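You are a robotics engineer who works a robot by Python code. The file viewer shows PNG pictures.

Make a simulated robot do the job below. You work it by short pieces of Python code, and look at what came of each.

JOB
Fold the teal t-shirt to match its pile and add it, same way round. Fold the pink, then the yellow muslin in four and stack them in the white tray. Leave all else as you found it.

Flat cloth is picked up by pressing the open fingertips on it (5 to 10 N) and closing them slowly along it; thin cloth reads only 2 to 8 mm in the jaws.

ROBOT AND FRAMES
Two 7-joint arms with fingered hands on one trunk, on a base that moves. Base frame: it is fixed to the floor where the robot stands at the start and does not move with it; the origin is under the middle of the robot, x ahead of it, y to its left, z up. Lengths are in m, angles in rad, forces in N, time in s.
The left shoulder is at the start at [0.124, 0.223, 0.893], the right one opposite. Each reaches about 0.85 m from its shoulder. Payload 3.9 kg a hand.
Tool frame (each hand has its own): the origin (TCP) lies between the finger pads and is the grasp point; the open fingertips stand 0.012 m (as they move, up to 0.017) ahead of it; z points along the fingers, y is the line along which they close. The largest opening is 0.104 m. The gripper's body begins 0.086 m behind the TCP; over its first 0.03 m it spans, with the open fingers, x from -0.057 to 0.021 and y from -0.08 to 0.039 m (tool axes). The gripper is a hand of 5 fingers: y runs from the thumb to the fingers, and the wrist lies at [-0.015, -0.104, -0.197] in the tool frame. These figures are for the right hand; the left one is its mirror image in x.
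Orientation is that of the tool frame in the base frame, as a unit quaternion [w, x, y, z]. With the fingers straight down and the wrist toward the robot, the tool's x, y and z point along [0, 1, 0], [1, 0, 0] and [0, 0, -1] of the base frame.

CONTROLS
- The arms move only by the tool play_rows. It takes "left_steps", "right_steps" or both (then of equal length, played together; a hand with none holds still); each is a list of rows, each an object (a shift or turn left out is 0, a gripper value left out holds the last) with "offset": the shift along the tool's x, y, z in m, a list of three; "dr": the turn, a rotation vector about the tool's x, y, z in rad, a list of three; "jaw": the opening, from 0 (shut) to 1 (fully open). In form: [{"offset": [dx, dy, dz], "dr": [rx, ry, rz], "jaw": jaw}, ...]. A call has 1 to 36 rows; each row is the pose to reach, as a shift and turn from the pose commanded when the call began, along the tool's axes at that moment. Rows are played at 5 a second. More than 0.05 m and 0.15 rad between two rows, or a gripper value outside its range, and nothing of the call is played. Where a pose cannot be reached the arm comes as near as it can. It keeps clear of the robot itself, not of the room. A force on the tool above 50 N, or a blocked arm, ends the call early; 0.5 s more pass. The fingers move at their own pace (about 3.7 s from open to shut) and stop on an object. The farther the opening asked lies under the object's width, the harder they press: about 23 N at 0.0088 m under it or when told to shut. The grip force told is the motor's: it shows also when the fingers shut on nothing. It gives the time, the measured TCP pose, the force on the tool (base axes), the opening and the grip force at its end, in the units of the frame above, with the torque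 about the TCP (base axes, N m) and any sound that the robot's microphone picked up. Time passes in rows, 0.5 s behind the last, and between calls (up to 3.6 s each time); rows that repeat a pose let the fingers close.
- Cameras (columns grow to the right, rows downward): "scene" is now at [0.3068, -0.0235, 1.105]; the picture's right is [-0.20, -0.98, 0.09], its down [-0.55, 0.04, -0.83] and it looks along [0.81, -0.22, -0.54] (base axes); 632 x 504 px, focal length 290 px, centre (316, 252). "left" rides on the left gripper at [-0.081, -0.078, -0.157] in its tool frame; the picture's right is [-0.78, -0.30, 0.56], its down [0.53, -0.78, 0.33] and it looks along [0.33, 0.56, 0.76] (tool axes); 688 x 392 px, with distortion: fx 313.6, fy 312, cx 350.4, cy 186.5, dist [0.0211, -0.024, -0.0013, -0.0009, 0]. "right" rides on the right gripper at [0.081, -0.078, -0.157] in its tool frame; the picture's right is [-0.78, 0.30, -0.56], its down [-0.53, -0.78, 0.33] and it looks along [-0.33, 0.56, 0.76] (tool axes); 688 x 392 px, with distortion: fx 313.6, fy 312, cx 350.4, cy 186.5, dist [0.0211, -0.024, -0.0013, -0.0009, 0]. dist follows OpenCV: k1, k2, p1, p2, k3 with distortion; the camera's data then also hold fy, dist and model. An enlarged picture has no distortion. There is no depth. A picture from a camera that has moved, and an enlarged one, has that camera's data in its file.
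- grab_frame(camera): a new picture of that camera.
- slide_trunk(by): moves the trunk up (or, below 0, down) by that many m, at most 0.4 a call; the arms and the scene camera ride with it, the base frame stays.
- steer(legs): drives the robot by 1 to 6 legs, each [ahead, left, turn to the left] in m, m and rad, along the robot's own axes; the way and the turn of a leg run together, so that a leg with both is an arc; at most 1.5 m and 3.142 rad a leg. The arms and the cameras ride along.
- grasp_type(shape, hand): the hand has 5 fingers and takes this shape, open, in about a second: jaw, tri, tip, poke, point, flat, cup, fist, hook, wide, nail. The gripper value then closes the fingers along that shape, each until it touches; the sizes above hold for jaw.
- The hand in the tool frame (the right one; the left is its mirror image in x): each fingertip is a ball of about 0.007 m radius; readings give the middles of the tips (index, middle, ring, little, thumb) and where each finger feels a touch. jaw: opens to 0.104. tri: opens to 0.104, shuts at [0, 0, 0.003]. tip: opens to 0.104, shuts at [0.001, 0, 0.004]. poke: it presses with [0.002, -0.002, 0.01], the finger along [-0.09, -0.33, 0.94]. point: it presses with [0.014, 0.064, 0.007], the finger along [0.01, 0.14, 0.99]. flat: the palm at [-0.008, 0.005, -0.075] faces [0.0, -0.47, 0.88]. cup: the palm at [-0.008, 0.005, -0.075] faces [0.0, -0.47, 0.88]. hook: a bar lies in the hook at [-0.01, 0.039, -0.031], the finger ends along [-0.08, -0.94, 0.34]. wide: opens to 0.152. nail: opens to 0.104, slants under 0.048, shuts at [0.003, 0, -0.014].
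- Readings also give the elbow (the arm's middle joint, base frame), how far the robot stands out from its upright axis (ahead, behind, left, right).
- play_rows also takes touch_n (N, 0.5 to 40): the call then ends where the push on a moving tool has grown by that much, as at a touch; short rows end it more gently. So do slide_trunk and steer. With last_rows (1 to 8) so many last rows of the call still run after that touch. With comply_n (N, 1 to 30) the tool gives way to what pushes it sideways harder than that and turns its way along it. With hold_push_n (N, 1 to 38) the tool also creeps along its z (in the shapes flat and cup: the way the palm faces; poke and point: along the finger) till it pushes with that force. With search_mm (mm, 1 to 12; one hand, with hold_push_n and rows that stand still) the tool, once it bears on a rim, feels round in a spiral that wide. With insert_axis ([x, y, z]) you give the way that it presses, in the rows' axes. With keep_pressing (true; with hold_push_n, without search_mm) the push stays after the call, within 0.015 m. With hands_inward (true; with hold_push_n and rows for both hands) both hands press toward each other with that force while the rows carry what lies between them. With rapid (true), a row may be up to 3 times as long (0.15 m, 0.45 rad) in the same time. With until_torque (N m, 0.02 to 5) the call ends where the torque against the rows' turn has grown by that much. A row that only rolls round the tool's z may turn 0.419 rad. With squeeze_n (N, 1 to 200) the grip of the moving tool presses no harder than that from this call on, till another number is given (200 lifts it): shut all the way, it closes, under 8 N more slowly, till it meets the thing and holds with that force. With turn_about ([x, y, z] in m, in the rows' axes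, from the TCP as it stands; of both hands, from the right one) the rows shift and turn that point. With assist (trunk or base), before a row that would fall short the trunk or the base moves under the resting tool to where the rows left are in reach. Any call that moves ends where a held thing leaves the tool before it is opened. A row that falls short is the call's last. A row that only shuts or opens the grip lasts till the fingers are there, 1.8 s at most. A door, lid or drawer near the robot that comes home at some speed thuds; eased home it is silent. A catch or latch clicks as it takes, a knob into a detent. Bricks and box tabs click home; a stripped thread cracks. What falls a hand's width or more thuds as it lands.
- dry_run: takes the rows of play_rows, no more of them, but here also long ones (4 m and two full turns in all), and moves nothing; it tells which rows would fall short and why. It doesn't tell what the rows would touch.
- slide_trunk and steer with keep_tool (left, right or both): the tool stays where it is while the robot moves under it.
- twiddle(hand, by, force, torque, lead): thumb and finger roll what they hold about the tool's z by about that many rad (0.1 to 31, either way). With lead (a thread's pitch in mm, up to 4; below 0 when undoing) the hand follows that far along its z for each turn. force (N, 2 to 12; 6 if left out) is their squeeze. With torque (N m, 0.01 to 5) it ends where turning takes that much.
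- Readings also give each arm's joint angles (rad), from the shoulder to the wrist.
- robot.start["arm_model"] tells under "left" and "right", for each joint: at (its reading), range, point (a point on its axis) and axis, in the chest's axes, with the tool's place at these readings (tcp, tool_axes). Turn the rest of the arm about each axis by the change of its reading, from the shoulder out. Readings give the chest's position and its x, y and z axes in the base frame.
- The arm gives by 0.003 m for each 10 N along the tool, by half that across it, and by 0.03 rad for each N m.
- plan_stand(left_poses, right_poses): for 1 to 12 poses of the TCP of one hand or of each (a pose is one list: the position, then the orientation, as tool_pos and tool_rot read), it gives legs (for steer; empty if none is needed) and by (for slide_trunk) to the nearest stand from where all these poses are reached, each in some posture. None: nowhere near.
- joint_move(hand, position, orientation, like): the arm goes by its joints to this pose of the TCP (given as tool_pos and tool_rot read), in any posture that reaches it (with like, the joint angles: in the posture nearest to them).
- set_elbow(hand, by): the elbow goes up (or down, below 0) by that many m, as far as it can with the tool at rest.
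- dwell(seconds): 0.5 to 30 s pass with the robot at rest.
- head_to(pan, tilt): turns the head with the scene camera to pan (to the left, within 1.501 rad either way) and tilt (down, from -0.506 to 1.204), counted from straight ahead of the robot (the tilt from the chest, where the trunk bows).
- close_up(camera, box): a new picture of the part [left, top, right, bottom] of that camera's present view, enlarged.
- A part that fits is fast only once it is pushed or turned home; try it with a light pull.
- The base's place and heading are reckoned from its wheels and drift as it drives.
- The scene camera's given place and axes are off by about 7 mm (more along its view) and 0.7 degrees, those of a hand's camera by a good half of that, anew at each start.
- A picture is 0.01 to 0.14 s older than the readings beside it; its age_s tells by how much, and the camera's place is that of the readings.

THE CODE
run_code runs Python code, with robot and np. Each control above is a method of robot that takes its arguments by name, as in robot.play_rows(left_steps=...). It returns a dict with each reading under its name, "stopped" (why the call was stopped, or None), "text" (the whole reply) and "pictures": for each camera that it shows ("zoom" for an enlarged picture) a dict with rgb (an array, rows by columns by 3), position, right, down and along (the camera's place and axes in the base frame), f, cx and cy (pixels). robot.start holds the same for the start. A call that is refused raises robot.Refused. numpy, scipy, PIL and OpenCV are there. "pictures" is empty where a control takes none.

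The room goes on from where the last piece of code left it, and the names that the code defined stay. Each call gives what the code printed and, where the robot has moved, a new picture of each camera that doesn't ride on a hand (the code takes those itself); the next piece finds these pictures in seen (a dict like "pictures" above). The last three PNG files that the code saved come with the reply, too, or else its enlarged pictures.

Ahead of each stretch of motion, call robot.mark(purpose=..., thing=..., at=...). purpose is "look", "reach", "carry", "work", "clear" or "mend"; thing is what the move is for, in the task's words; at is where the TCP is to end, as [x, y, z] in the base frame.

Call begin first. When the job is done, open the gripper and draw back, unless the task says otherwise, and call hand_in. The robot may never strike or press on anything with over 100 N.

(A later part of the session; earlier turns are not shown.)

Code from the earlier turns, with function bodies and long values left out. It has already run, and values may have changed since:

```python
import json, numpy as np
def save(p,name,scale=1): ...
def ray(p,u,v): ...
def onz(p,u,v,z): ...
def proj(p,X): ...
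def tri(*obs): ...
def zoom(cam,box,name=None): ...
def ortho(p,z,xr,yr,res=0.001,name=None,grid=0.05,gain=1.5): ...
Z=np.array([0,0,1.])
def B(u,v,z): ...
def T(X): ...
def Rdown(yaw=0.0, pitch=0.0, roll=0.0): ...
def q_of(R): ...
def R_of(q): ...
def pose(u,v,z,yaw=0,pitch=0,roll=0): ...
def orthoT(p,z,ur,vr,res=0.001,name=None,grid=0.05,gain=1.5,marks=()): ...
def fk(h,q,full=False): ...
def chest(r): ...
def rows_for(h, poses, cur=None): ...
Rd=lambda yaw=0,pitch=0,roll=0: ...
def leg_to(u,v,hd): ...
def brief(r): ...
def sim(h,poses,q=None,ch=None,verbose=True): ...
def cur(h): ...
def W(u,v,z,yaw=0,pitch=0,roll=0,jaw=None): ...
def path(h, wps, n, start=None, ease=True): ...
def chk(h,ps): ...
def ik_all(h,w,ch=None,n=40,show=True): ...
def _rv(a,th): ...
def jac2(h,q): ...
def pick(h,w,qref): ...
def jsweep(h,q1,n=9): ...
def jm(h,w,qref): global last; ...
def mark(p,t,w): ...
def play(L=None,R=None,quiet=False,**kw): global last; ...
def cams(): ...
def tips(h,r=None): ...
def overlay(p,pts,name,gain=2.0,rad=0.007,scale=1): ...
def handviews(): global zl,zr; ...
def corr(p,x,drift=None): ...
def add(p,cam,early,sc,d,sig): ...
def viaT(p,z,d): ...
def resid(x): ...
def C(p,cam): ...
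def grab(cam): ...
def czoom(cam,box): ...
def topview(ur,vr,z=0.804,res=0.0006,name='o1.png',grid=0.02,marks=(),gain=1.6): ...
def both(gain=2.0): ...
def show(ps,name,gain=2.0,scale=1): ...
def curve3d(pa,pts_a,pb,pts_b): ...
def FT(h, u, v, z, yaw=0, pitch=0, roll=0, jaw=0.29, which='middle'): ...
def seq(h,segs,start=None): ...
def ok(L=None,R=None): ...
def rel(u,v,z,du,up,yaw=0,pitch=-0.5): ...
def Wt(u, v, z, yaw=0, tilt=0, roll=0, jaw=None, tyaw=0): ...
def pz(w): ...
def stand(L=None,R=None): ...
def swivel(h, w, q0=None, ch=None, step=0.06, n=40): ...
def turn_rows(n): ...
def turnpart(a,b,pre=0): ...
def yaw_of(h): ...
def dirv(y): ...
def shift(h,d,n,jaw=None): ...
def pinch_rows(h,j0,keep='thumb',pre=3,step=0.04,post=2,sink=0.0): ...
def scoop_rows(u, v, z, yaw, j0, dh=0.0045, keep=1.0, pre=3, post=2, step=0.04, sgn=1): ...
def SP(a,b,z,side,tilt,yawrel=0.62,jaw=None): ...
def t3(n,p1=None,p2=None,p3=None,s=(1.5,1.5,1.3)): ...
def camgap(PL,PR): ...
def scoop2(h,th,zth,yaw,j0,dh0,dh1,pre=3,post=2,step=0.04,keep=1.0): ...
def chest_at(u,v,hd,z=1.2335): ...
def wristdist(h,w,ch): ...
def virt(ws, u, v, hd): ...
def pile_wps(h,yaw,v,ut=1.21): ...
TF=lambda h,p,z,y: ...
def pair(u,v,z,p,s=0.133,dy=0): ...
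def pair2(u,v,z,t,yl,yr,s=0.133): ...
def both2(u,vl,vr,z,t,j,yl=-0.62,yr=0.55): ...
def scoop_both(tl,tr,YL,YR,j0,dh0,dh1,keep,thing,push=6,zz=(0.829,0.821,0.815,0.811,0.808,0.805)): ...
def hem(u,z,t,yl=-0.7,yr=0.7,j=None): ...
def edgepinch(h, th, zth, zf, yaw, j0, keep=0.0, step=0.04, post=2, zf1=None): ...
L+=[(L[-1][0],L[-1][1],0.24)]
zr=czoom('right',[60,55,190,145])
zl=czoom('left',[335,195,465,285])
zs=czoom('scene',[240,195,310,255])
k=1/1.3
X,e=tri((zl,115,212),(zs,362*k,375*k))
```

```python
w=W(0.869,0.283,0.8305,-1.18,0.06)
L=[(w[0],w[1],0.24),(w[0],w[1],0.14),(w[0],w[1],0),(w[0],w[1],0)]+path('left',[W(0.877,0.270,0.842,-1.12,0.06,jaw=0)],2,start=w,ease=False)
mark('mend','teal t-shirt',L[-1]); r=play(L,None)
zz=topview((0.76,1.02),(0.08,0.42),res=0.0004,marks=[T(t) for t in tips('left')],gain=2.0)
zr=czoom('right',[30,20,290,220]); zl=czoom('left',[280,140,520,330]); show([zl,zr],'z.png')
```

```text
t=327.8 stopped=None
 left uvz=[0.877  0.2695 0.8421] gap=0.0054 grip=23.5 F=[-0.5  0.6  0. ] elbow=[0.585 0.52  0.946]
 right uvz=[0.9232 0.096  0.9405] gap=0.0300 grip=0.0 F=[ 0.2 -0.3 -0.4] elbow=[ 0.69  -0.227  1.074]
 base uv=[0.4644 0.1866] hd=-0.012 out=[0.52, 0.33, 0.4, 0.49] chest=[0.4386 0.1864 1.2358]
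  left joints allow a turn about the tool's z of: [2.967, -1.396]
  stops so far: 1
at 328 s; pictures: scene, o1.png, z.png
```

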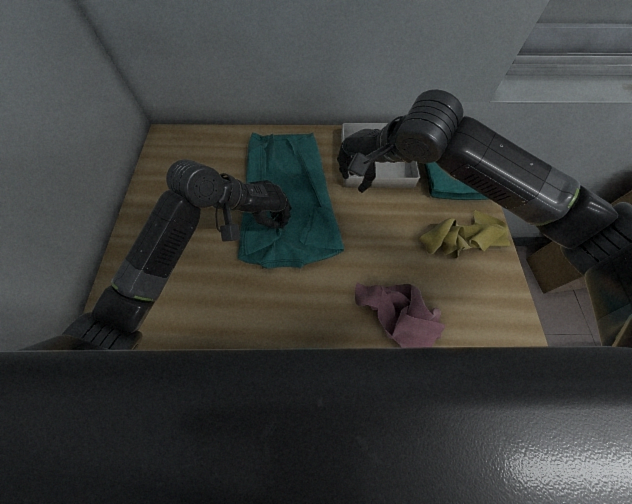

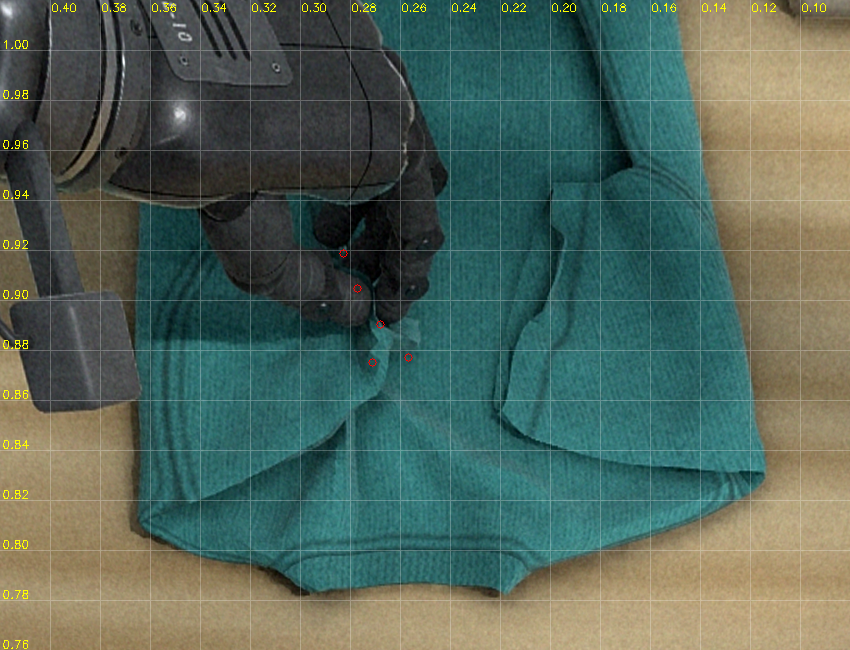

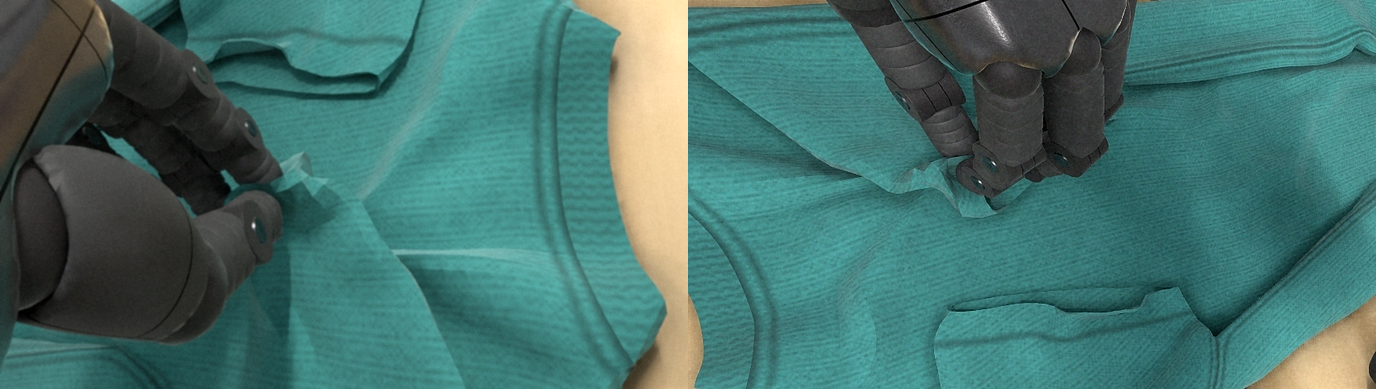

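```python
L=path('left',[W(0.888,0.243,0.843,-1.0,0.06)],3,ease=False)
mark('work','teal t-shirt',L[-1]); r=play(L,None)
zz=topview((0.76,1.02),(0.08,0.42),res=0.0004,marks=[T(t) for t in tips('left')],gain=2.0)
zr=czoom('right',[30,20,290,220]); zl=czoom('left',[280,140,620,380]); show([zl,zr],'z.png')
```

```text
t=329.0 stopped=None
 left uvz=[0.8884 0.2426 0.8429] gap=0.0036 grip=23.0 F=[-0.3  0.7 -0.1] elbow=[0.59  0.495 0.939]
 right uvz=[0.9232 0.0958 0.9405] gap=0.0300 grip=0.0 F=[ 0.  -0.4 -0.1] elbow=[ 0.69  -0.227  1.074]
 base uv=[0.4644 0.1866] hd=-0.012 out=[0.52, 0.33, 0.38, 0.49] chest=[0.4386 0.1862 1.2358]
  left joints allow a turn about the tool's z of: [2.967, -1.222]
  stops so far: 1
at 329 s; pictures: scene, o1.png, z.png
```

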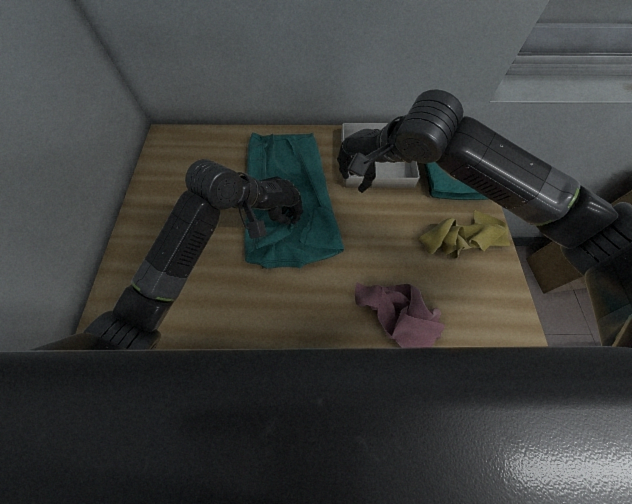

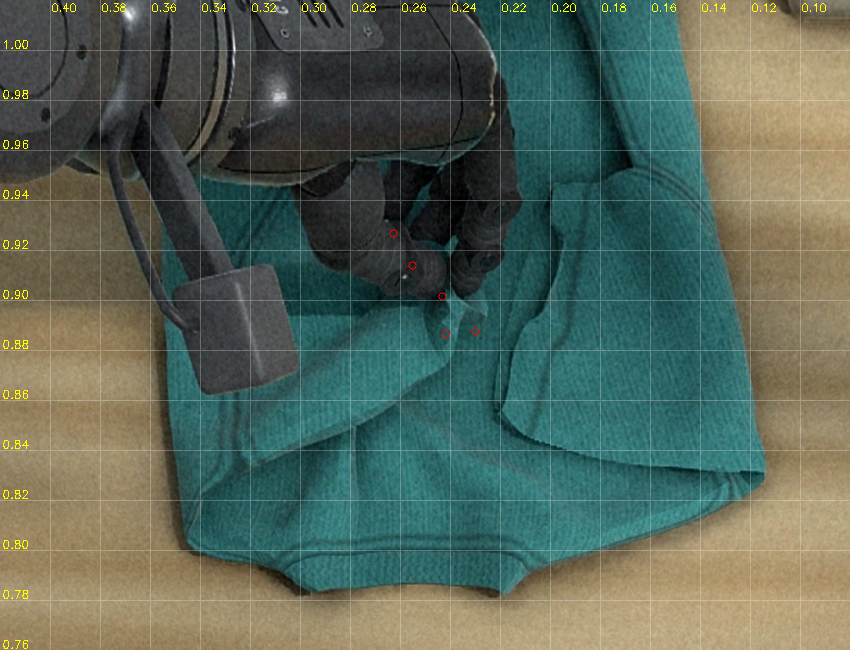

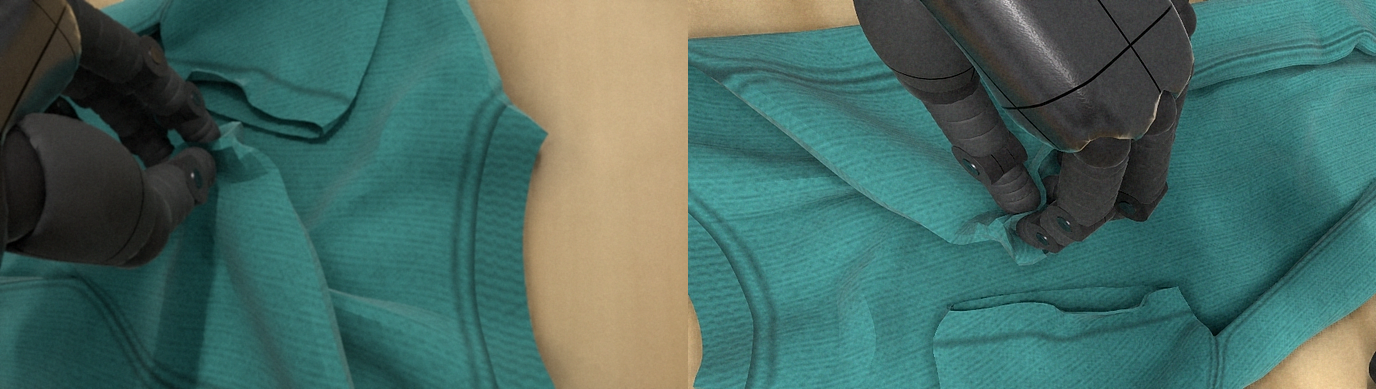

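```python
L=path('left',[W(0.893,0.234,0.828,-0.95,-0.15)],3)
L+=[(L[-1][0],L[-1][1],0.2)]
L+=path('left',[W(0.893,0.232,0.862,-0.95,-0.15,jaw=0.22),W(0.90,0.31,0.91,-1.0,0,jaw=0.3),W(0.91,0.38,0.92,-1.1,0,jaw=0.3)],8,start=L[-1])
pr=cur('right'); R=[(pr[0],pr[1],None)]*7+path('right',[W(0.905,0.14,0.895,1.1,0,jaw=0.28)],5)
print(chk('left',L),chk('right',R),ok(L,R)); print(camgap(L,R)); _=sim('left',L); _=sim('right',R)
```

```text
(np.float64(0.0416), 0.099) (np.float64(0.0194), 0.149) True
[[0.18  0.162 0.153 0.153 0.142 0.131 0.143 0.185 0.232 0.269 0.297 0.315]
 [0.18  0.18  0.181 0.181 0.171 0.16  0.163 0.185 0.207 0.222 0.232 0.241]]
left maxerr 0.0000 elbow max v 0.563 min z 0.941 wrist max v 0.480 end elbow [0.618 0.563 0.982] q [ 0.44  0.5  -0.22  1.81  1.06 -1.58 -0.63]
right maxerr 0.0000 elbow max v -0.208 min z 1.067 wrist max v 0.040 end elbow [ 0.698 -0.208  1.067] q [ 0.9   0.6  -1.13  1.78  1.1  -1.04 -0.09]
at 329 s; pictures: scene
```

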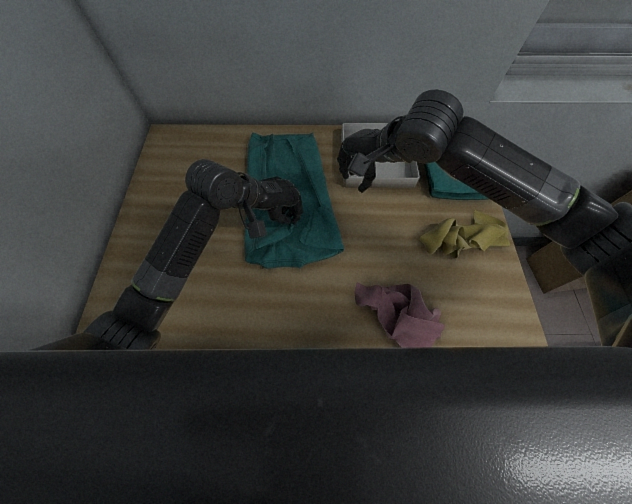

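```python
mark('work','teal t-shirt',L[2]); r=play(L,R)
zz=topview((0.76,1.06),(0.08,0.42),res=0.0004,marks=[T(t) for t in tips('right')],gain=2.0)
zr=czoom('right',[100,60,380,260]); zl=czoom('left',[350,70,550,230]); show([zl,zr],'z.png')
```

```text
t=333.1 stopped=None
 left uvz=[0.9099 0.3809 0.919 ] gap=0.0316 grip=0.1 F=[-0.3  0.1  0.1] elbow=[0.616 0.578 0.989]
 right uvz=[0.9048 0.1404 0.8951] gap=0.0286 grip=0.0 F=[-0.1 -0.4 -0.4] elbow=[ 0.699 -0.209  1.065]
 base uv=[0.4644 0.1866] hd=-0.012 out=[0.51, 0.34, 0.47, 0.47] chest=[0.4389 0.1875 1.2351]
  left joints allow a turn about the tool's z of: [2.793, -2.094]
  right joints allow a turn about the tool's z of: [1.745, -2.967]
  stops so far: 1
at 333 s; pictures: scene, o1.png, z.png
```

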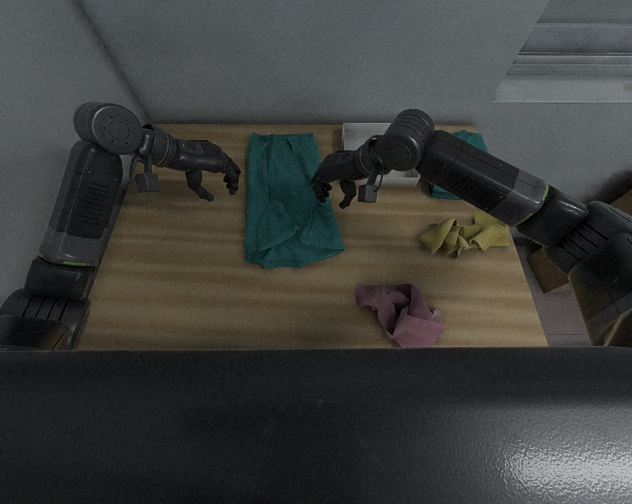

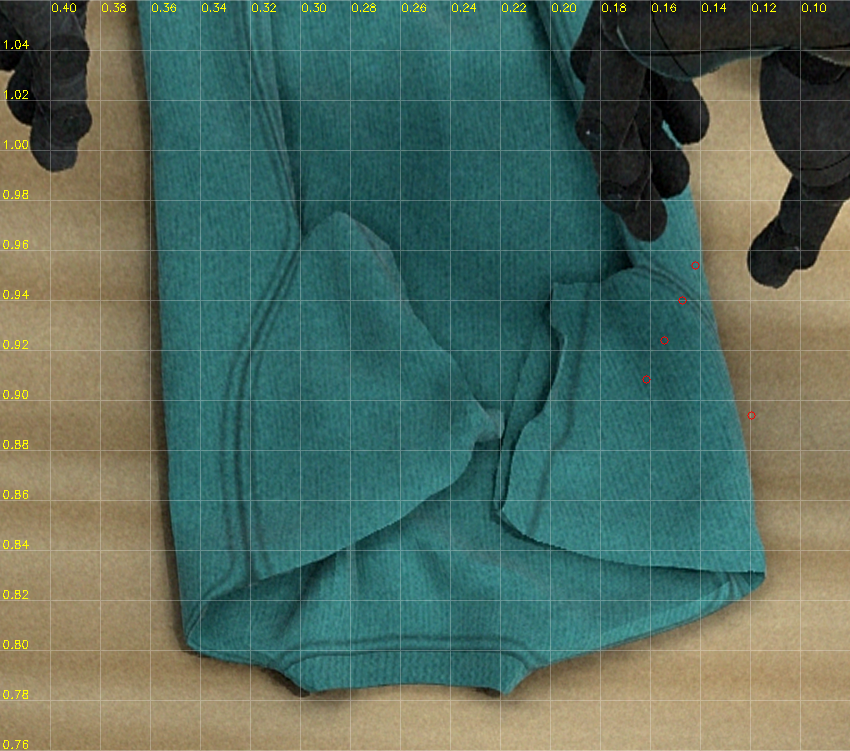

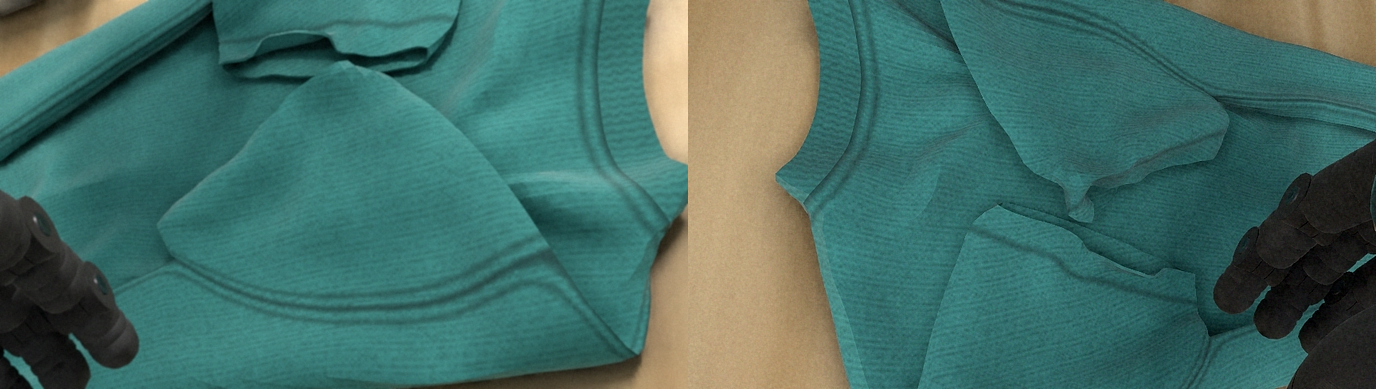

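```python
zl=czoom('left',[400,55,500,115]); zr=czoom('right',[195,135,325,215]); show([zl,zr],'z.png',gain=2.4)
```

```text
at 333 s; pictures: z.png
```

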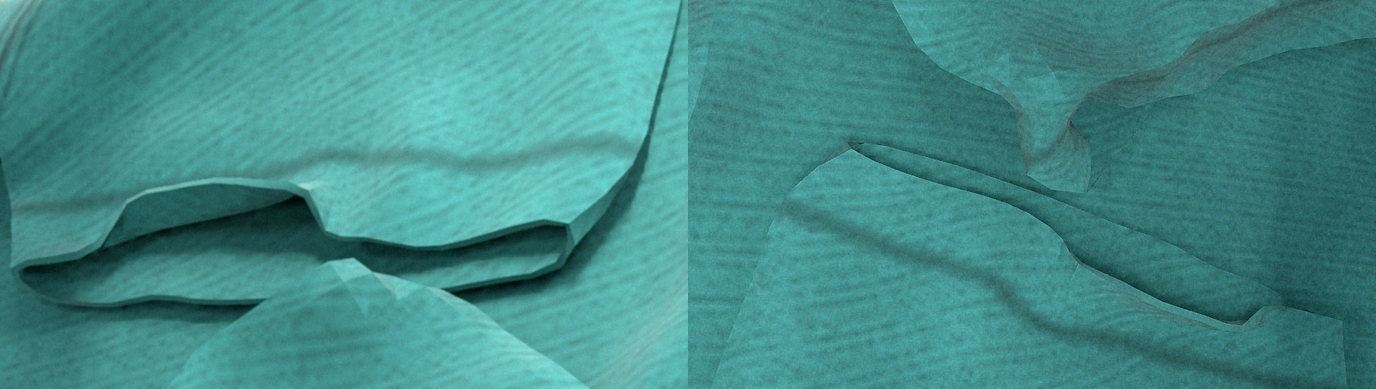

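```python
for n,a,b in [('near top',(565,223),(850,148)),('near low',(555,272),(862,143)),('step low',(328,233),(1062,235)),('step top',(305,185),(1078,262)),('arch far',(128,203),(1242,324)),('far low',(105,250),(1265,307)),('far corner',(14,268),(1341,321)),('L tuft',(345,260),(1035,70))]:
    X,e=tri((zl,*a),(zr,b[0]-688,b[1])); print(n,T(X),e)
```

```text
near top [0.852  0.2175 0.8089] [0.0025, 0.0025]
near low [0.8549 0.2213 0.8033] [0.0024, 0.0024]
step low [0.8873 0.2072 0.8085] [0.0018, 0.0018]
step top [0.8889 0.2007 0.8131] [0.0022, 0.0022]
arch far [0.9195 0.1928 0.8122] [0.0015, 0.0015]
far low [0.9256 0.1978 0.8088] [0.001, 0.001]
far corner [0.9418 0.1965 0.8094] [0.0013, 0.0013]
L tuft [0.8771 0.2282 0.828 ] [0.0032, 0.0032]
at 333 s; pictures: none, as the robot has not moved
```

```python
E=edgepinch('right',(0.8945,0.165),0.8165,0.8175,1.34,0.29,keep=0.3)
R=path('right',[(E[0][0]+Z*0.028,E[0][1],0.29),(E[0][0]+Z*0.002,E[0][1],0.29)],6)+E
R+=[(R[-1][0]+Z*dz+B(0,dv,0),R[-1][1],0) for dz,dv in((0.008,0.002),(0.018,0.008))]
print(chk('right',R),ok(None,R))
mark('work','teal t-shirt',R[-1]); r=play(None,R); print(T(tips('right')))
zz=topview((0.76,1.06),(0.08,0.42),res=0.0004,marks=[T(t) for t in tips('right')],gain=2.0)
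zr=czoom('right',[150,150,420,340]); zl=czoom('left',[370,30,530,150]); show([zl,zr],'z.png')
```

```text
(np.float64(0.0219), 0.078) True
t=336.1 stopped=stopped in row 14 (right hand): the held thing left the tool; the commanded pose is now the measured one
 left uvz=[0.909  0.3806 0.9188] gap=0.0316 grip=0.1 F=[-0.1  0.3  0. ] elbow=[0.615 0.577 0.989]
 right uvz=[0.8984 0.1816 0.8204] gap=0.0056 grip=0.1 F=[ 0.2 -0.4 -0.4] elbow=[ 0.691 -0.177  1.03 ]
 base uv=[0.4644 0.1866] hd=-0.012 out=[0.51, 0.34, 0.47, 0.44] chest=[0.4388 0.1875 1.2351]
  right joints allow a turn about the tool's z of: [2.269, -2.618]
  stops so far: 1
  stopped in row 14 (right hand): the held thing left the tool; the commanded pose is now the measured one
[[0.8951 0.1943 0.8177]
 [0.9114 0.1898 0.8188]
 [0.9276 0.184  0.8213]
 [0.9415 0.1793 0.8333]
 [0.8967 0.1778 0.8192]]
at 337 s; pictures: scene, o1.png, z.png
```

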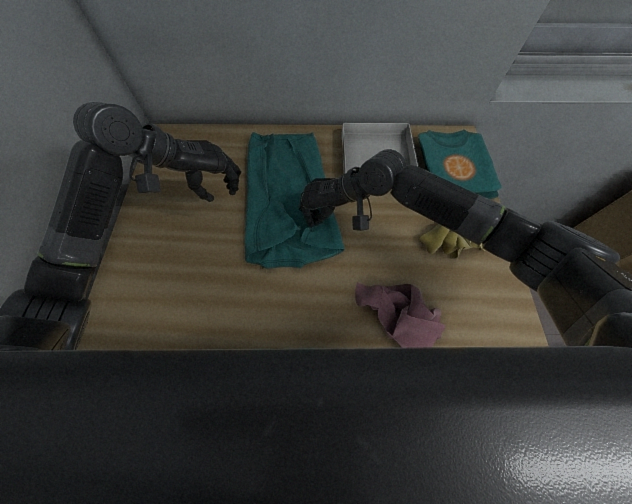

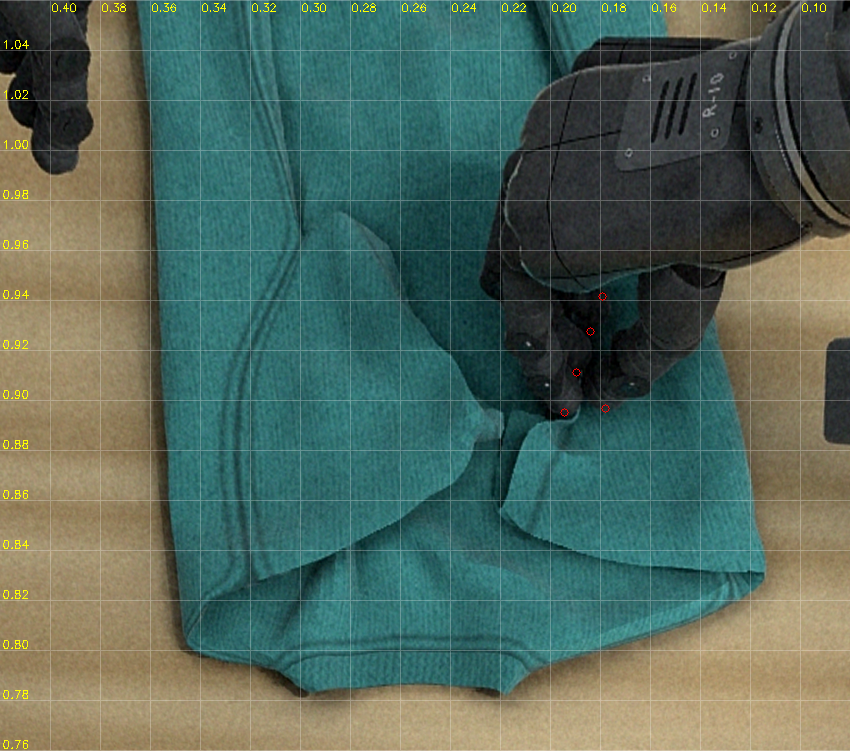

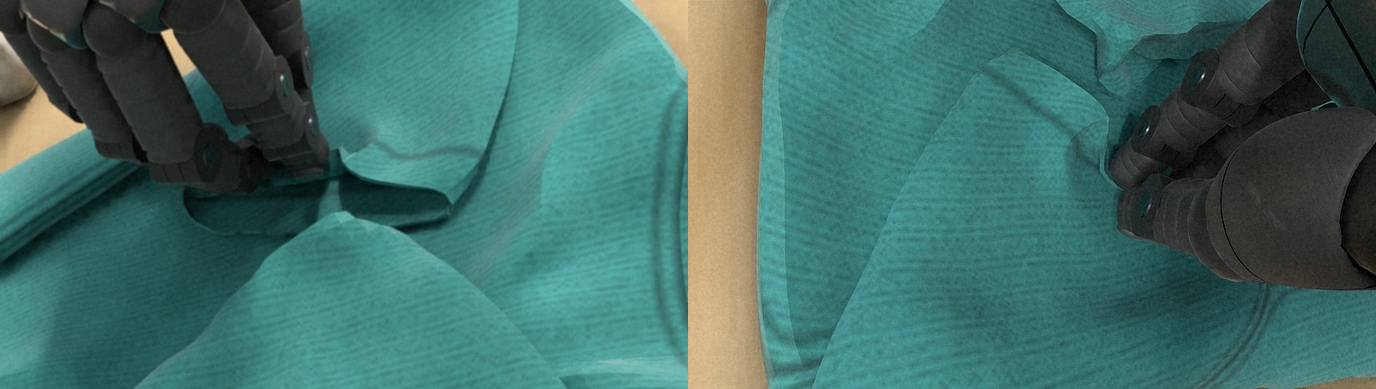

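```python
p,R0=cur('right'); p=p-Z*0.001
R=[(p,R0,0)]*3+[(p+Z*dz+B(0,dv,0),R0,0) for dz,dv in((0.008,0.002),(0.018,0.008))]
mark('work','teal t-shirt',R[-1]); r=play(None,R); print(T(tips('right')))
zz=topview((0.76,1.06),(0.08,0.42),res=0.0004,marks=[T(t) for t in tips('right')],gain=2.0)
zr=czoom('right',[150,150,420,340]); zl=czoom('left',[370,30,530,150]); show([zl,zr],'z.png')
```

```text
t=338.1 stopped=None
 left uvz=[0.9092 0.3808 0.9187] gap=0.0316 grip=0.0 F=[-0.1  0.2  0. ] elbow=[0.615 0.577 0.989]
 right uvz=[0.898  0.1896 0.8377] gap=0.0000 grip=23.4 F=[ 0.1 -0.6 -0.3] elbow=[ 0.697 -0.174  1.035]
 base uv=[0.4644 0.1866] hd=-0.012 out=[0.51, 0.34, 0.47, 0.44] chest=[0.4389 0.1878 1.2351]
  right joints allow a turn about the tool's z of: [2.269, -2.618]
  stops so far: 1
[[0.8903 0.1944 0.8339]
 [0.9094 0.1894 0.8333]
 [0.9256 0.1828 0.8376]
 [0.9397 0.1787 0.8507]
 [0.9004 0.1934 0.8363]]
at 339 s; pictures: scene, o1.png, z.png
```

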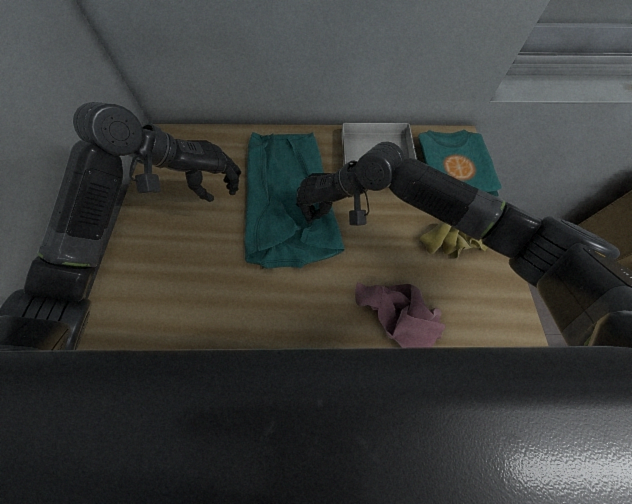

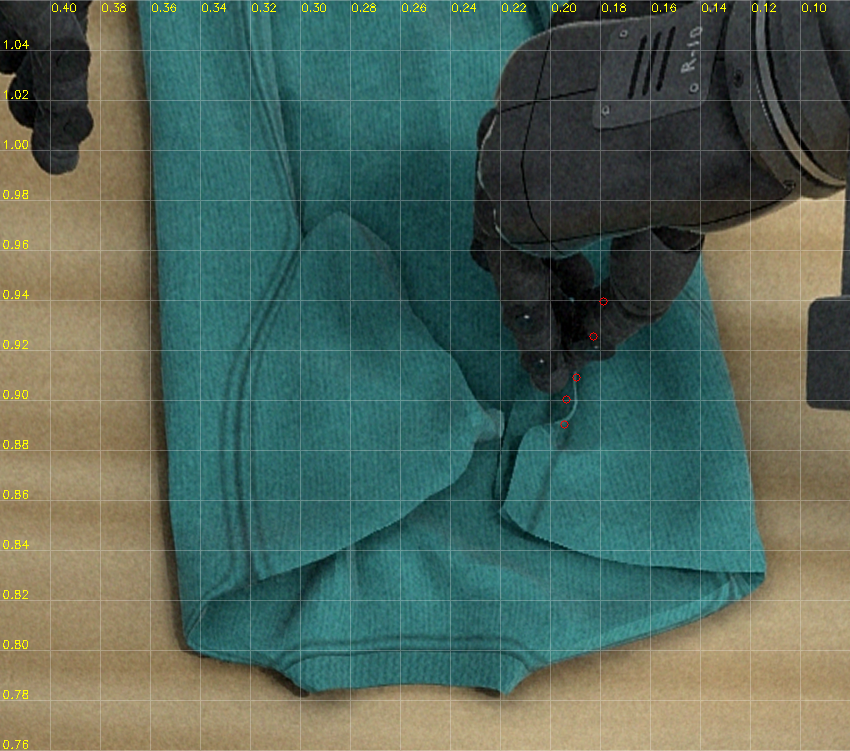

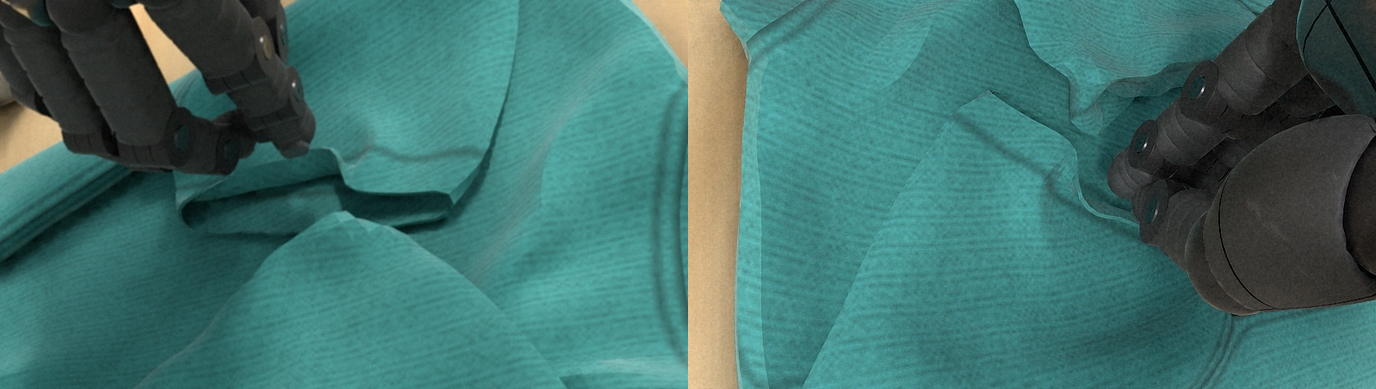

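```python
E=edgepinch('right',(0.897,0.169),0.8138,0.8152,1.34,0.2,keep=0.5,zf1=0.816)
p,R0=cur('right')
R=[(p,R0,0.2)]+path('right',[(E[0][0]+Z*0.008,E[0][1],0.2),(E[0][0]+Z*0.001,E[0][1],0.2)],3)+E
R+=[(R[-1][0]+Z*dz+B(0,dv,0),R[-1][1],0) for dz,dv in((0.008,0.002),(0.018,0.008))]
print(chk('right',R))
mark('mend','teal t-shirt',R[-1]); r=play(None,R); print(T(tips('right')))
zz=topview((0.76,1.06),(0.08,0.42),res=0.0004,marks=[T(t) for t in tips('right')],gain=2.0)
zr=czoom('right',[150,150,420,340]); zl=czoom('left',[370,30,530,150]); show([zl,zr],'z.png')
```

```text
(np.float64(0.0117), 0.039)
t=342.6 stopped=None
 left uvz=[0.9091 0.3808 0.9188] gap=0.0316 grip=0.1 F=[-0.2  0.3  0.1] elbow=[0.615 0.577 0.989]
 right uvz=[0.9012 0.1944 0.8361] gap=0.0020 grip=23.6 F=[ 0.1 -0.7 -0.4] elbow=[ 0.69  -0.175  1.029]
 base uv=[0.4644 0.1866] hd=-0.012 out=[0.51, 0.34, 0.47, 0.44] chest=[0.4389 0.1878 1.2352]
  right joints allow a turn about the tool's z of: [2.269, -2.618]
  stops so far: 1
[[0.8979 0.2049 0.8337]
 [0.9135 0.1968 0.8341]
 [0.9295 0.1897 0.8361]
 [0.9433 0.1867 0.8493]
 [0.9023 0.1979 0.8387]]
at 344 s; pictures: scene, o1.png, z.png
```

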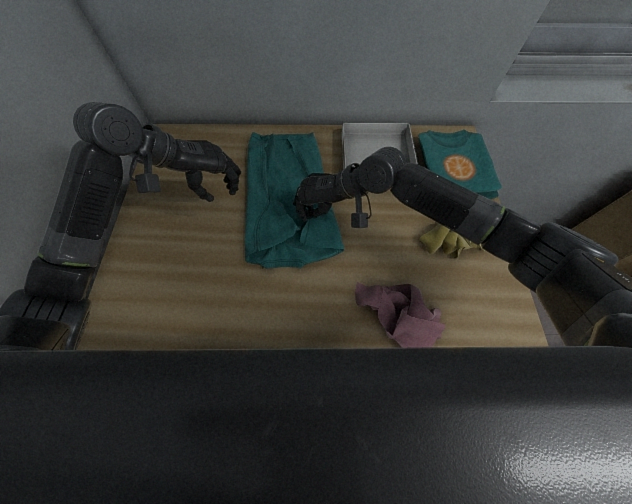

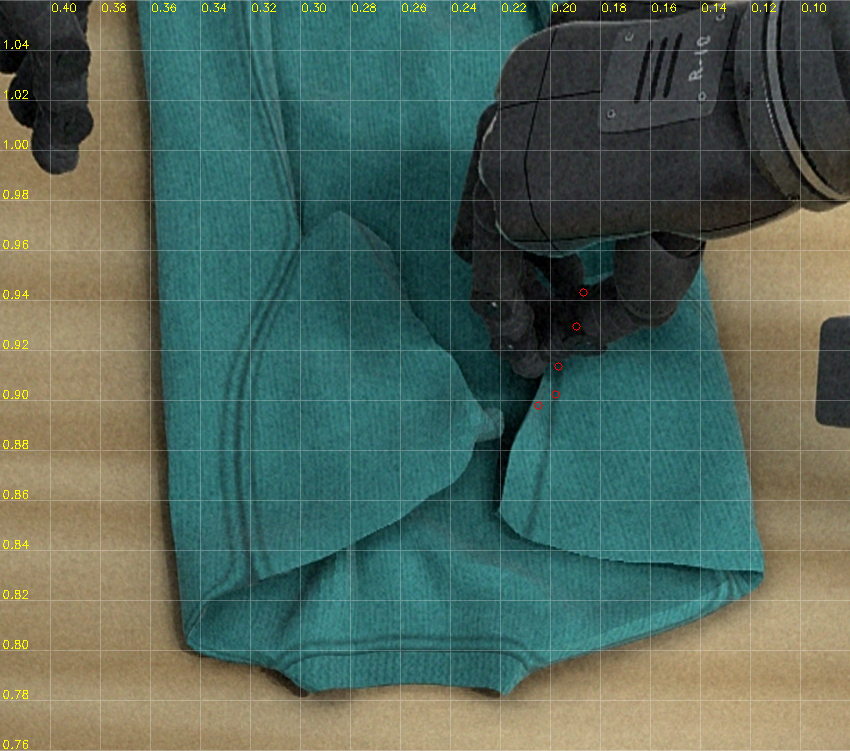

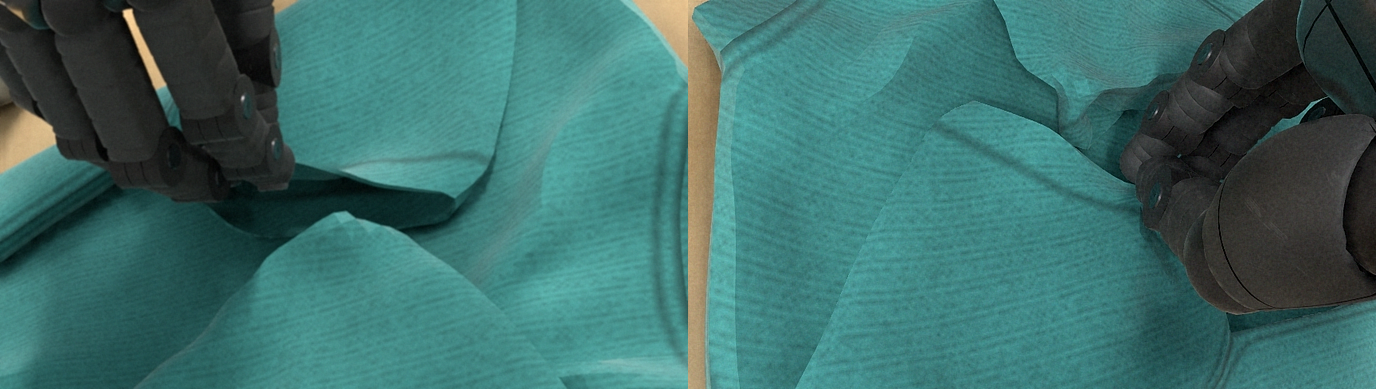

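```python
R=path('right',[W(0.905,0.215,0.866,1.25,0.1),W(0.915,0.262,0.862,1.1,0.15)],6)
pl=cur('left'); print(camgap([(pl[0],pl[1],0)]*len(R),R), ok(None,R))
mark('work','teal t-shirt',R[-1]); r=play(None,R)
zz=topview((0.76,1.26),(0.08,0.42),res=0.0005,marks=[T(t) for t in tips('right')],gain=2.0)
both()
```

```text
[[0.316 0.297 0.274 0.253 0.236 0.226]
 [0.197 0.185 0.17  0.153 0.14  0.132]] True
t=345.1 stopped=stopped in row 1 (right hand): the held thing left the tool; the commanded pose is now the measured one
 left uvz=[0.9092 0.3808 0.9187] gap=0.0316 grip=0.1 F=[-0.1  0.2  0. ] elbow=[0.615 0.577 0.989]
 right uvz=[0.9017 0.197  0.844 ] gap=0.0000 grip=3.2 F=[-0.1 -0.8 -0.3] elbow=[ 0.693 -0.174  1.031]
 base uv=[0.4644 0.1866] hd=-0.012 out=[0.51, 0.34, 0.47, 0.44] chest=[0.4389 0.1879 1.2351]
  right joints allow a turn about the tool's z of: [2.269, -2.618]
  stops so far: 1
  stopped in row 1 (right hand): the held thing left the tool; the commanded pose is now the measured one
at 345 s; pictures: scene, o1.png, b.png
```

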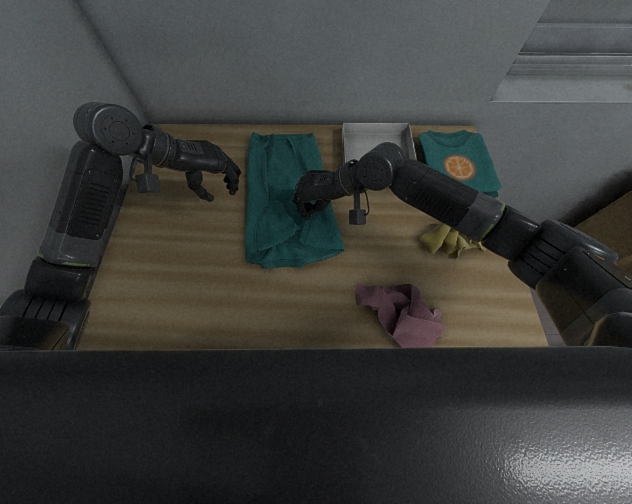

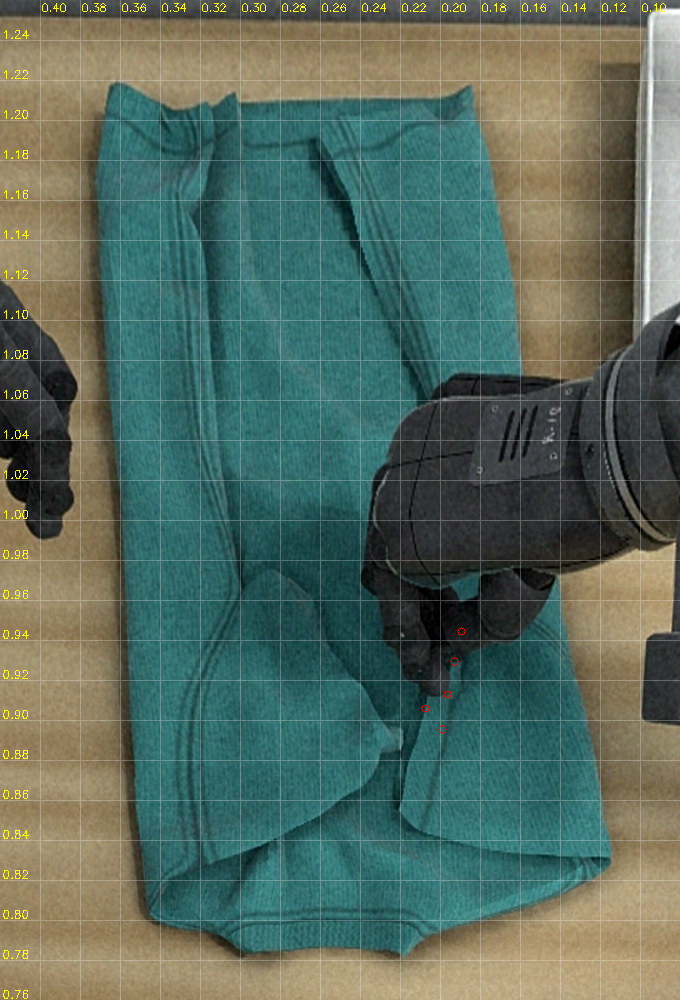

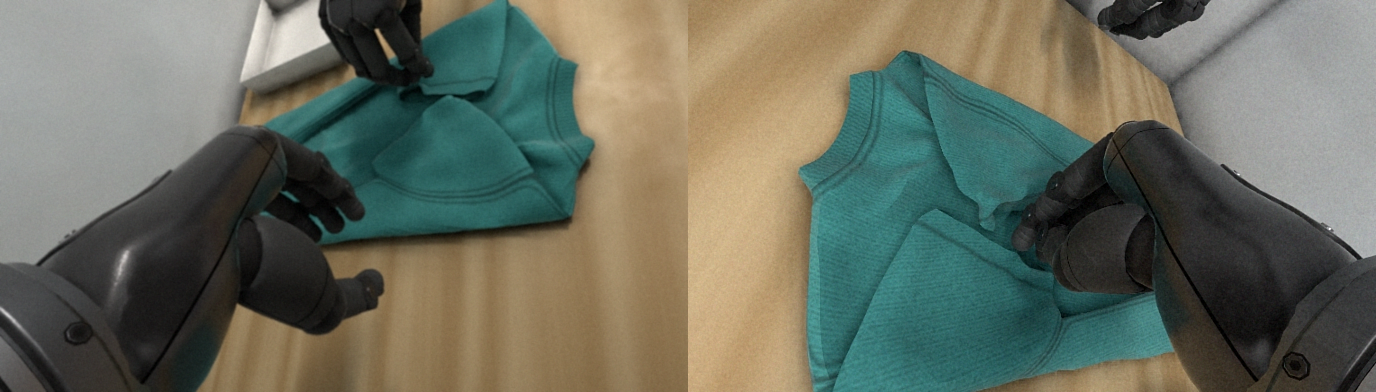

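```python
zr=czoom('right',[190,170,400,320]); zl=czoom('left',[385,45,515,125]); show([zl,zr],'z.png',gain=2.4)
print(T(tips('right')))
```

```text
[[0.8955 0.1989 0.8417]
 [0.9128 0.1963 0.8421]
 [0.9295 0.1928 0.8449]
 [0.9443 0.1897 0.8559]
 [0.9059 0.2074 0.8502]]
at 345 s; pictures: z.png
```

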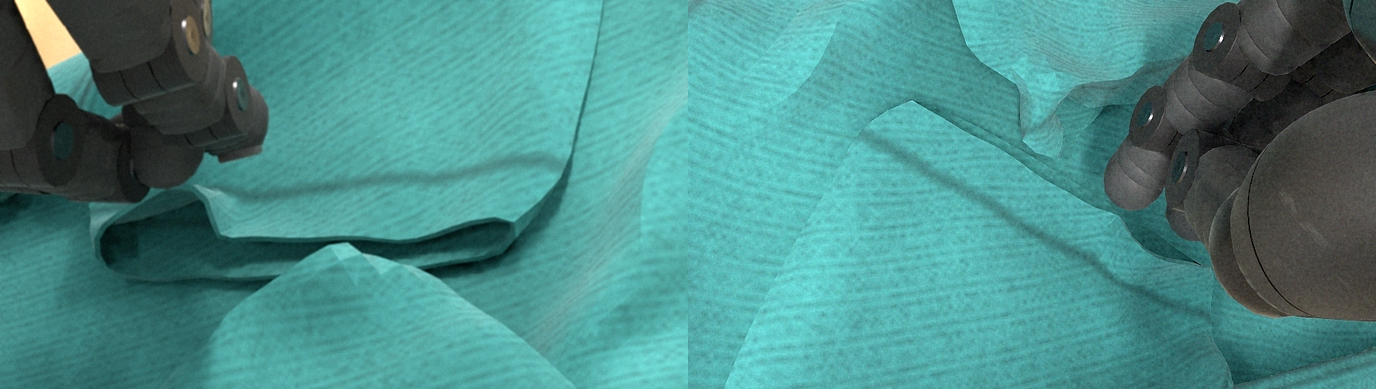

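```python
E=edgepinch('right',(0.870,0.156),0.8136,0.8142,1.34,0.36,keep=0.5,zf1=0.8152)
n=len(E); E=[(p+Z*0.004*np.clip((0.2-j)/0.16,0,1),R_,j) for p,R_,j in E]
p,R0=cur('right')
R=[(p,R0,0.25)]+path('right',[(E[0][0]+Z*0.016,E[0][1],0.36),(E[0][0]+Z*0.001,E[0][1],0.36)],4)+E
R+=[(R[-1][0]+Z*dz+B(0,dv,0),R[-1][1],0) for dz,dv in((0.008,0.002),(0.018,0.008))]
print(chk('right',R))
mark('mend','teal t-shirt',R[-1]); r=play(None,R,squeeze_n=11); print(T(tips('right')))
zz=topview((0.76,1.06),(0.08,0.42),res=0.0004,marks=[T(t) for t in tips('right')],gain=2.0)
zr=czoom('right',[150,150,420,340]); zl=czoom('left',[370,30,530,150]); show([zl,zr],'z.png')
```

```text
(np.float64(0.0159), 0.059)
t=350.0 stopped=None
 left uvz=[0.9091 0.3808 0.9188] gap=0.0316 grip=0.1 F=[-0.3  0.2  0. ] elbow=[0.615 0.577 0.989]
 right uvz=[0.8762 0.1889 0.8398] gap=0.0070 grip=10.8 F=[ 0.2 -0.4 -0.1] elbow=[ 0.683 -0.187  1.029]
 base uv=[0.4644 0.1866] hd=-0.012 out=[0.51, 0.34, 0.47, 0.45] chest=[0.4388 0.1876 1.2351]
  right joints allow a turn about the tool's z of: [2.269, -2.793]
  stops so far: 1
[[0.8726 0.2003 0.8372]
 [0.889  0.1945 0.8382]
 [0.9041 0.1885 0.8409]
 [0.9177 0.1855 0.8535]
 [0.874  0.1865 0.8381]]
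at 350 s; pictures: scene, o1.png, z.png
```

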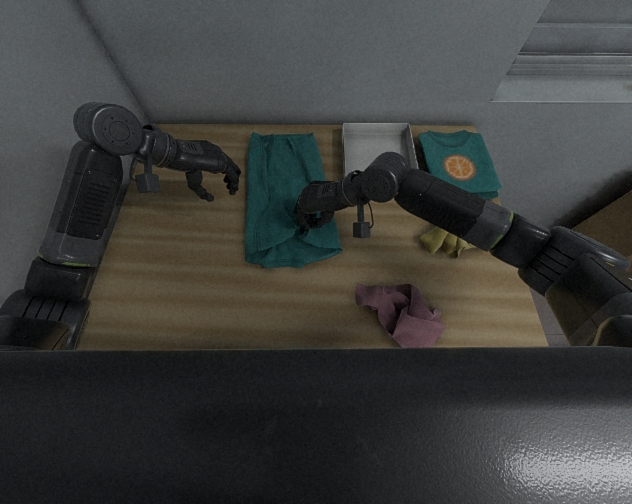

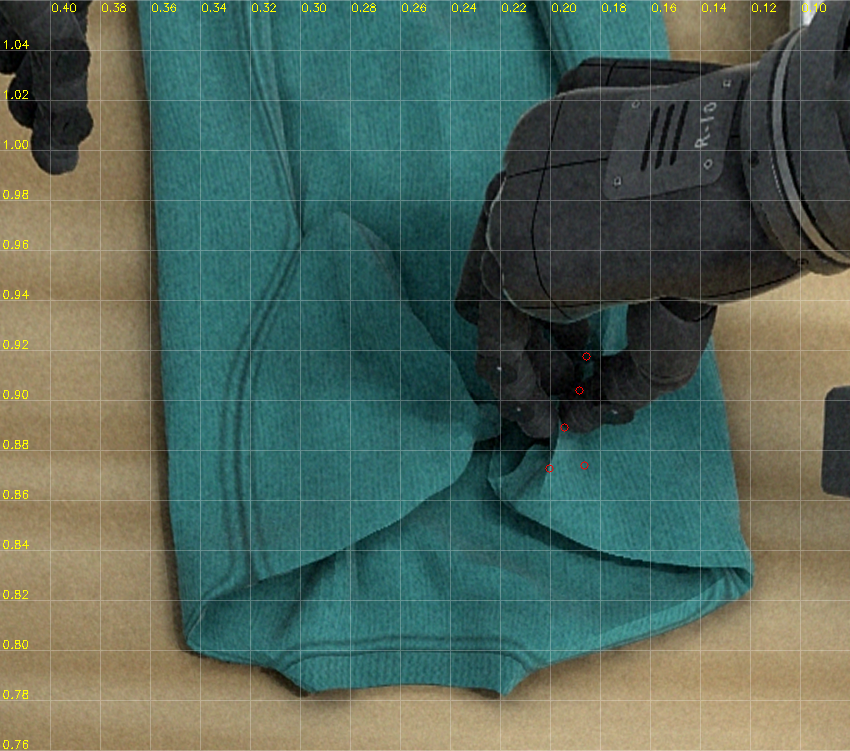

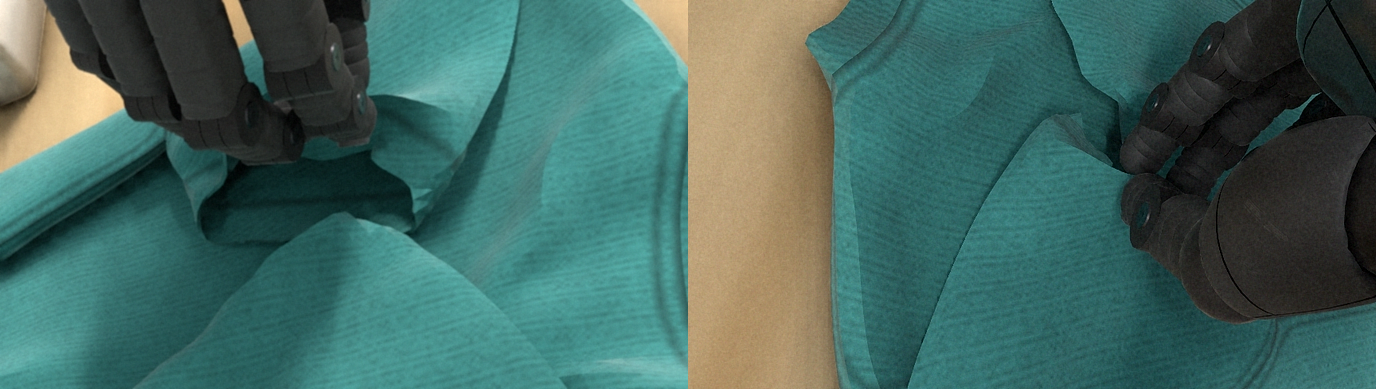

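```python
R=path('right',[W(0.882,0.212,0.872,1.25,0.1),W(0.897,0.258,0.870,1.1,0.15)],7)
mark('work','teal t-shirt',R[-1]); r=play(None,R)
zz=topview((0.76,1.26),(0.08,0.42),res=0.0005,marks=[T(t) for t in tips('right')],gain=2.0)
both()
```

```text
t=351.9 stopped=None
 left uvz=[0.9091 0.381  0.9188] gap=0.0316 grip=0.0 F=[0.  0.2 0.2] elbow=[0.615 0.577 0.989]
 right uvz=[0.8963 0.2589 0.8707] gap=0.0050 grip=10.9 F=[ 0.1 -0.7 -0.1] elbow=[ 0.702 -0.131  1.016]
 base uv=[0.4644 0.1866] hd=-0.012 out=[0.51, 0.34, 0.47, 0.39] chest=[0.4389 0.188  1.2351]
  right joints allow a turn about the tool's z of: [1.571, -2.967]
  stops so far: 1
at 352 s; pictures: scene, o1.png, b.png
```

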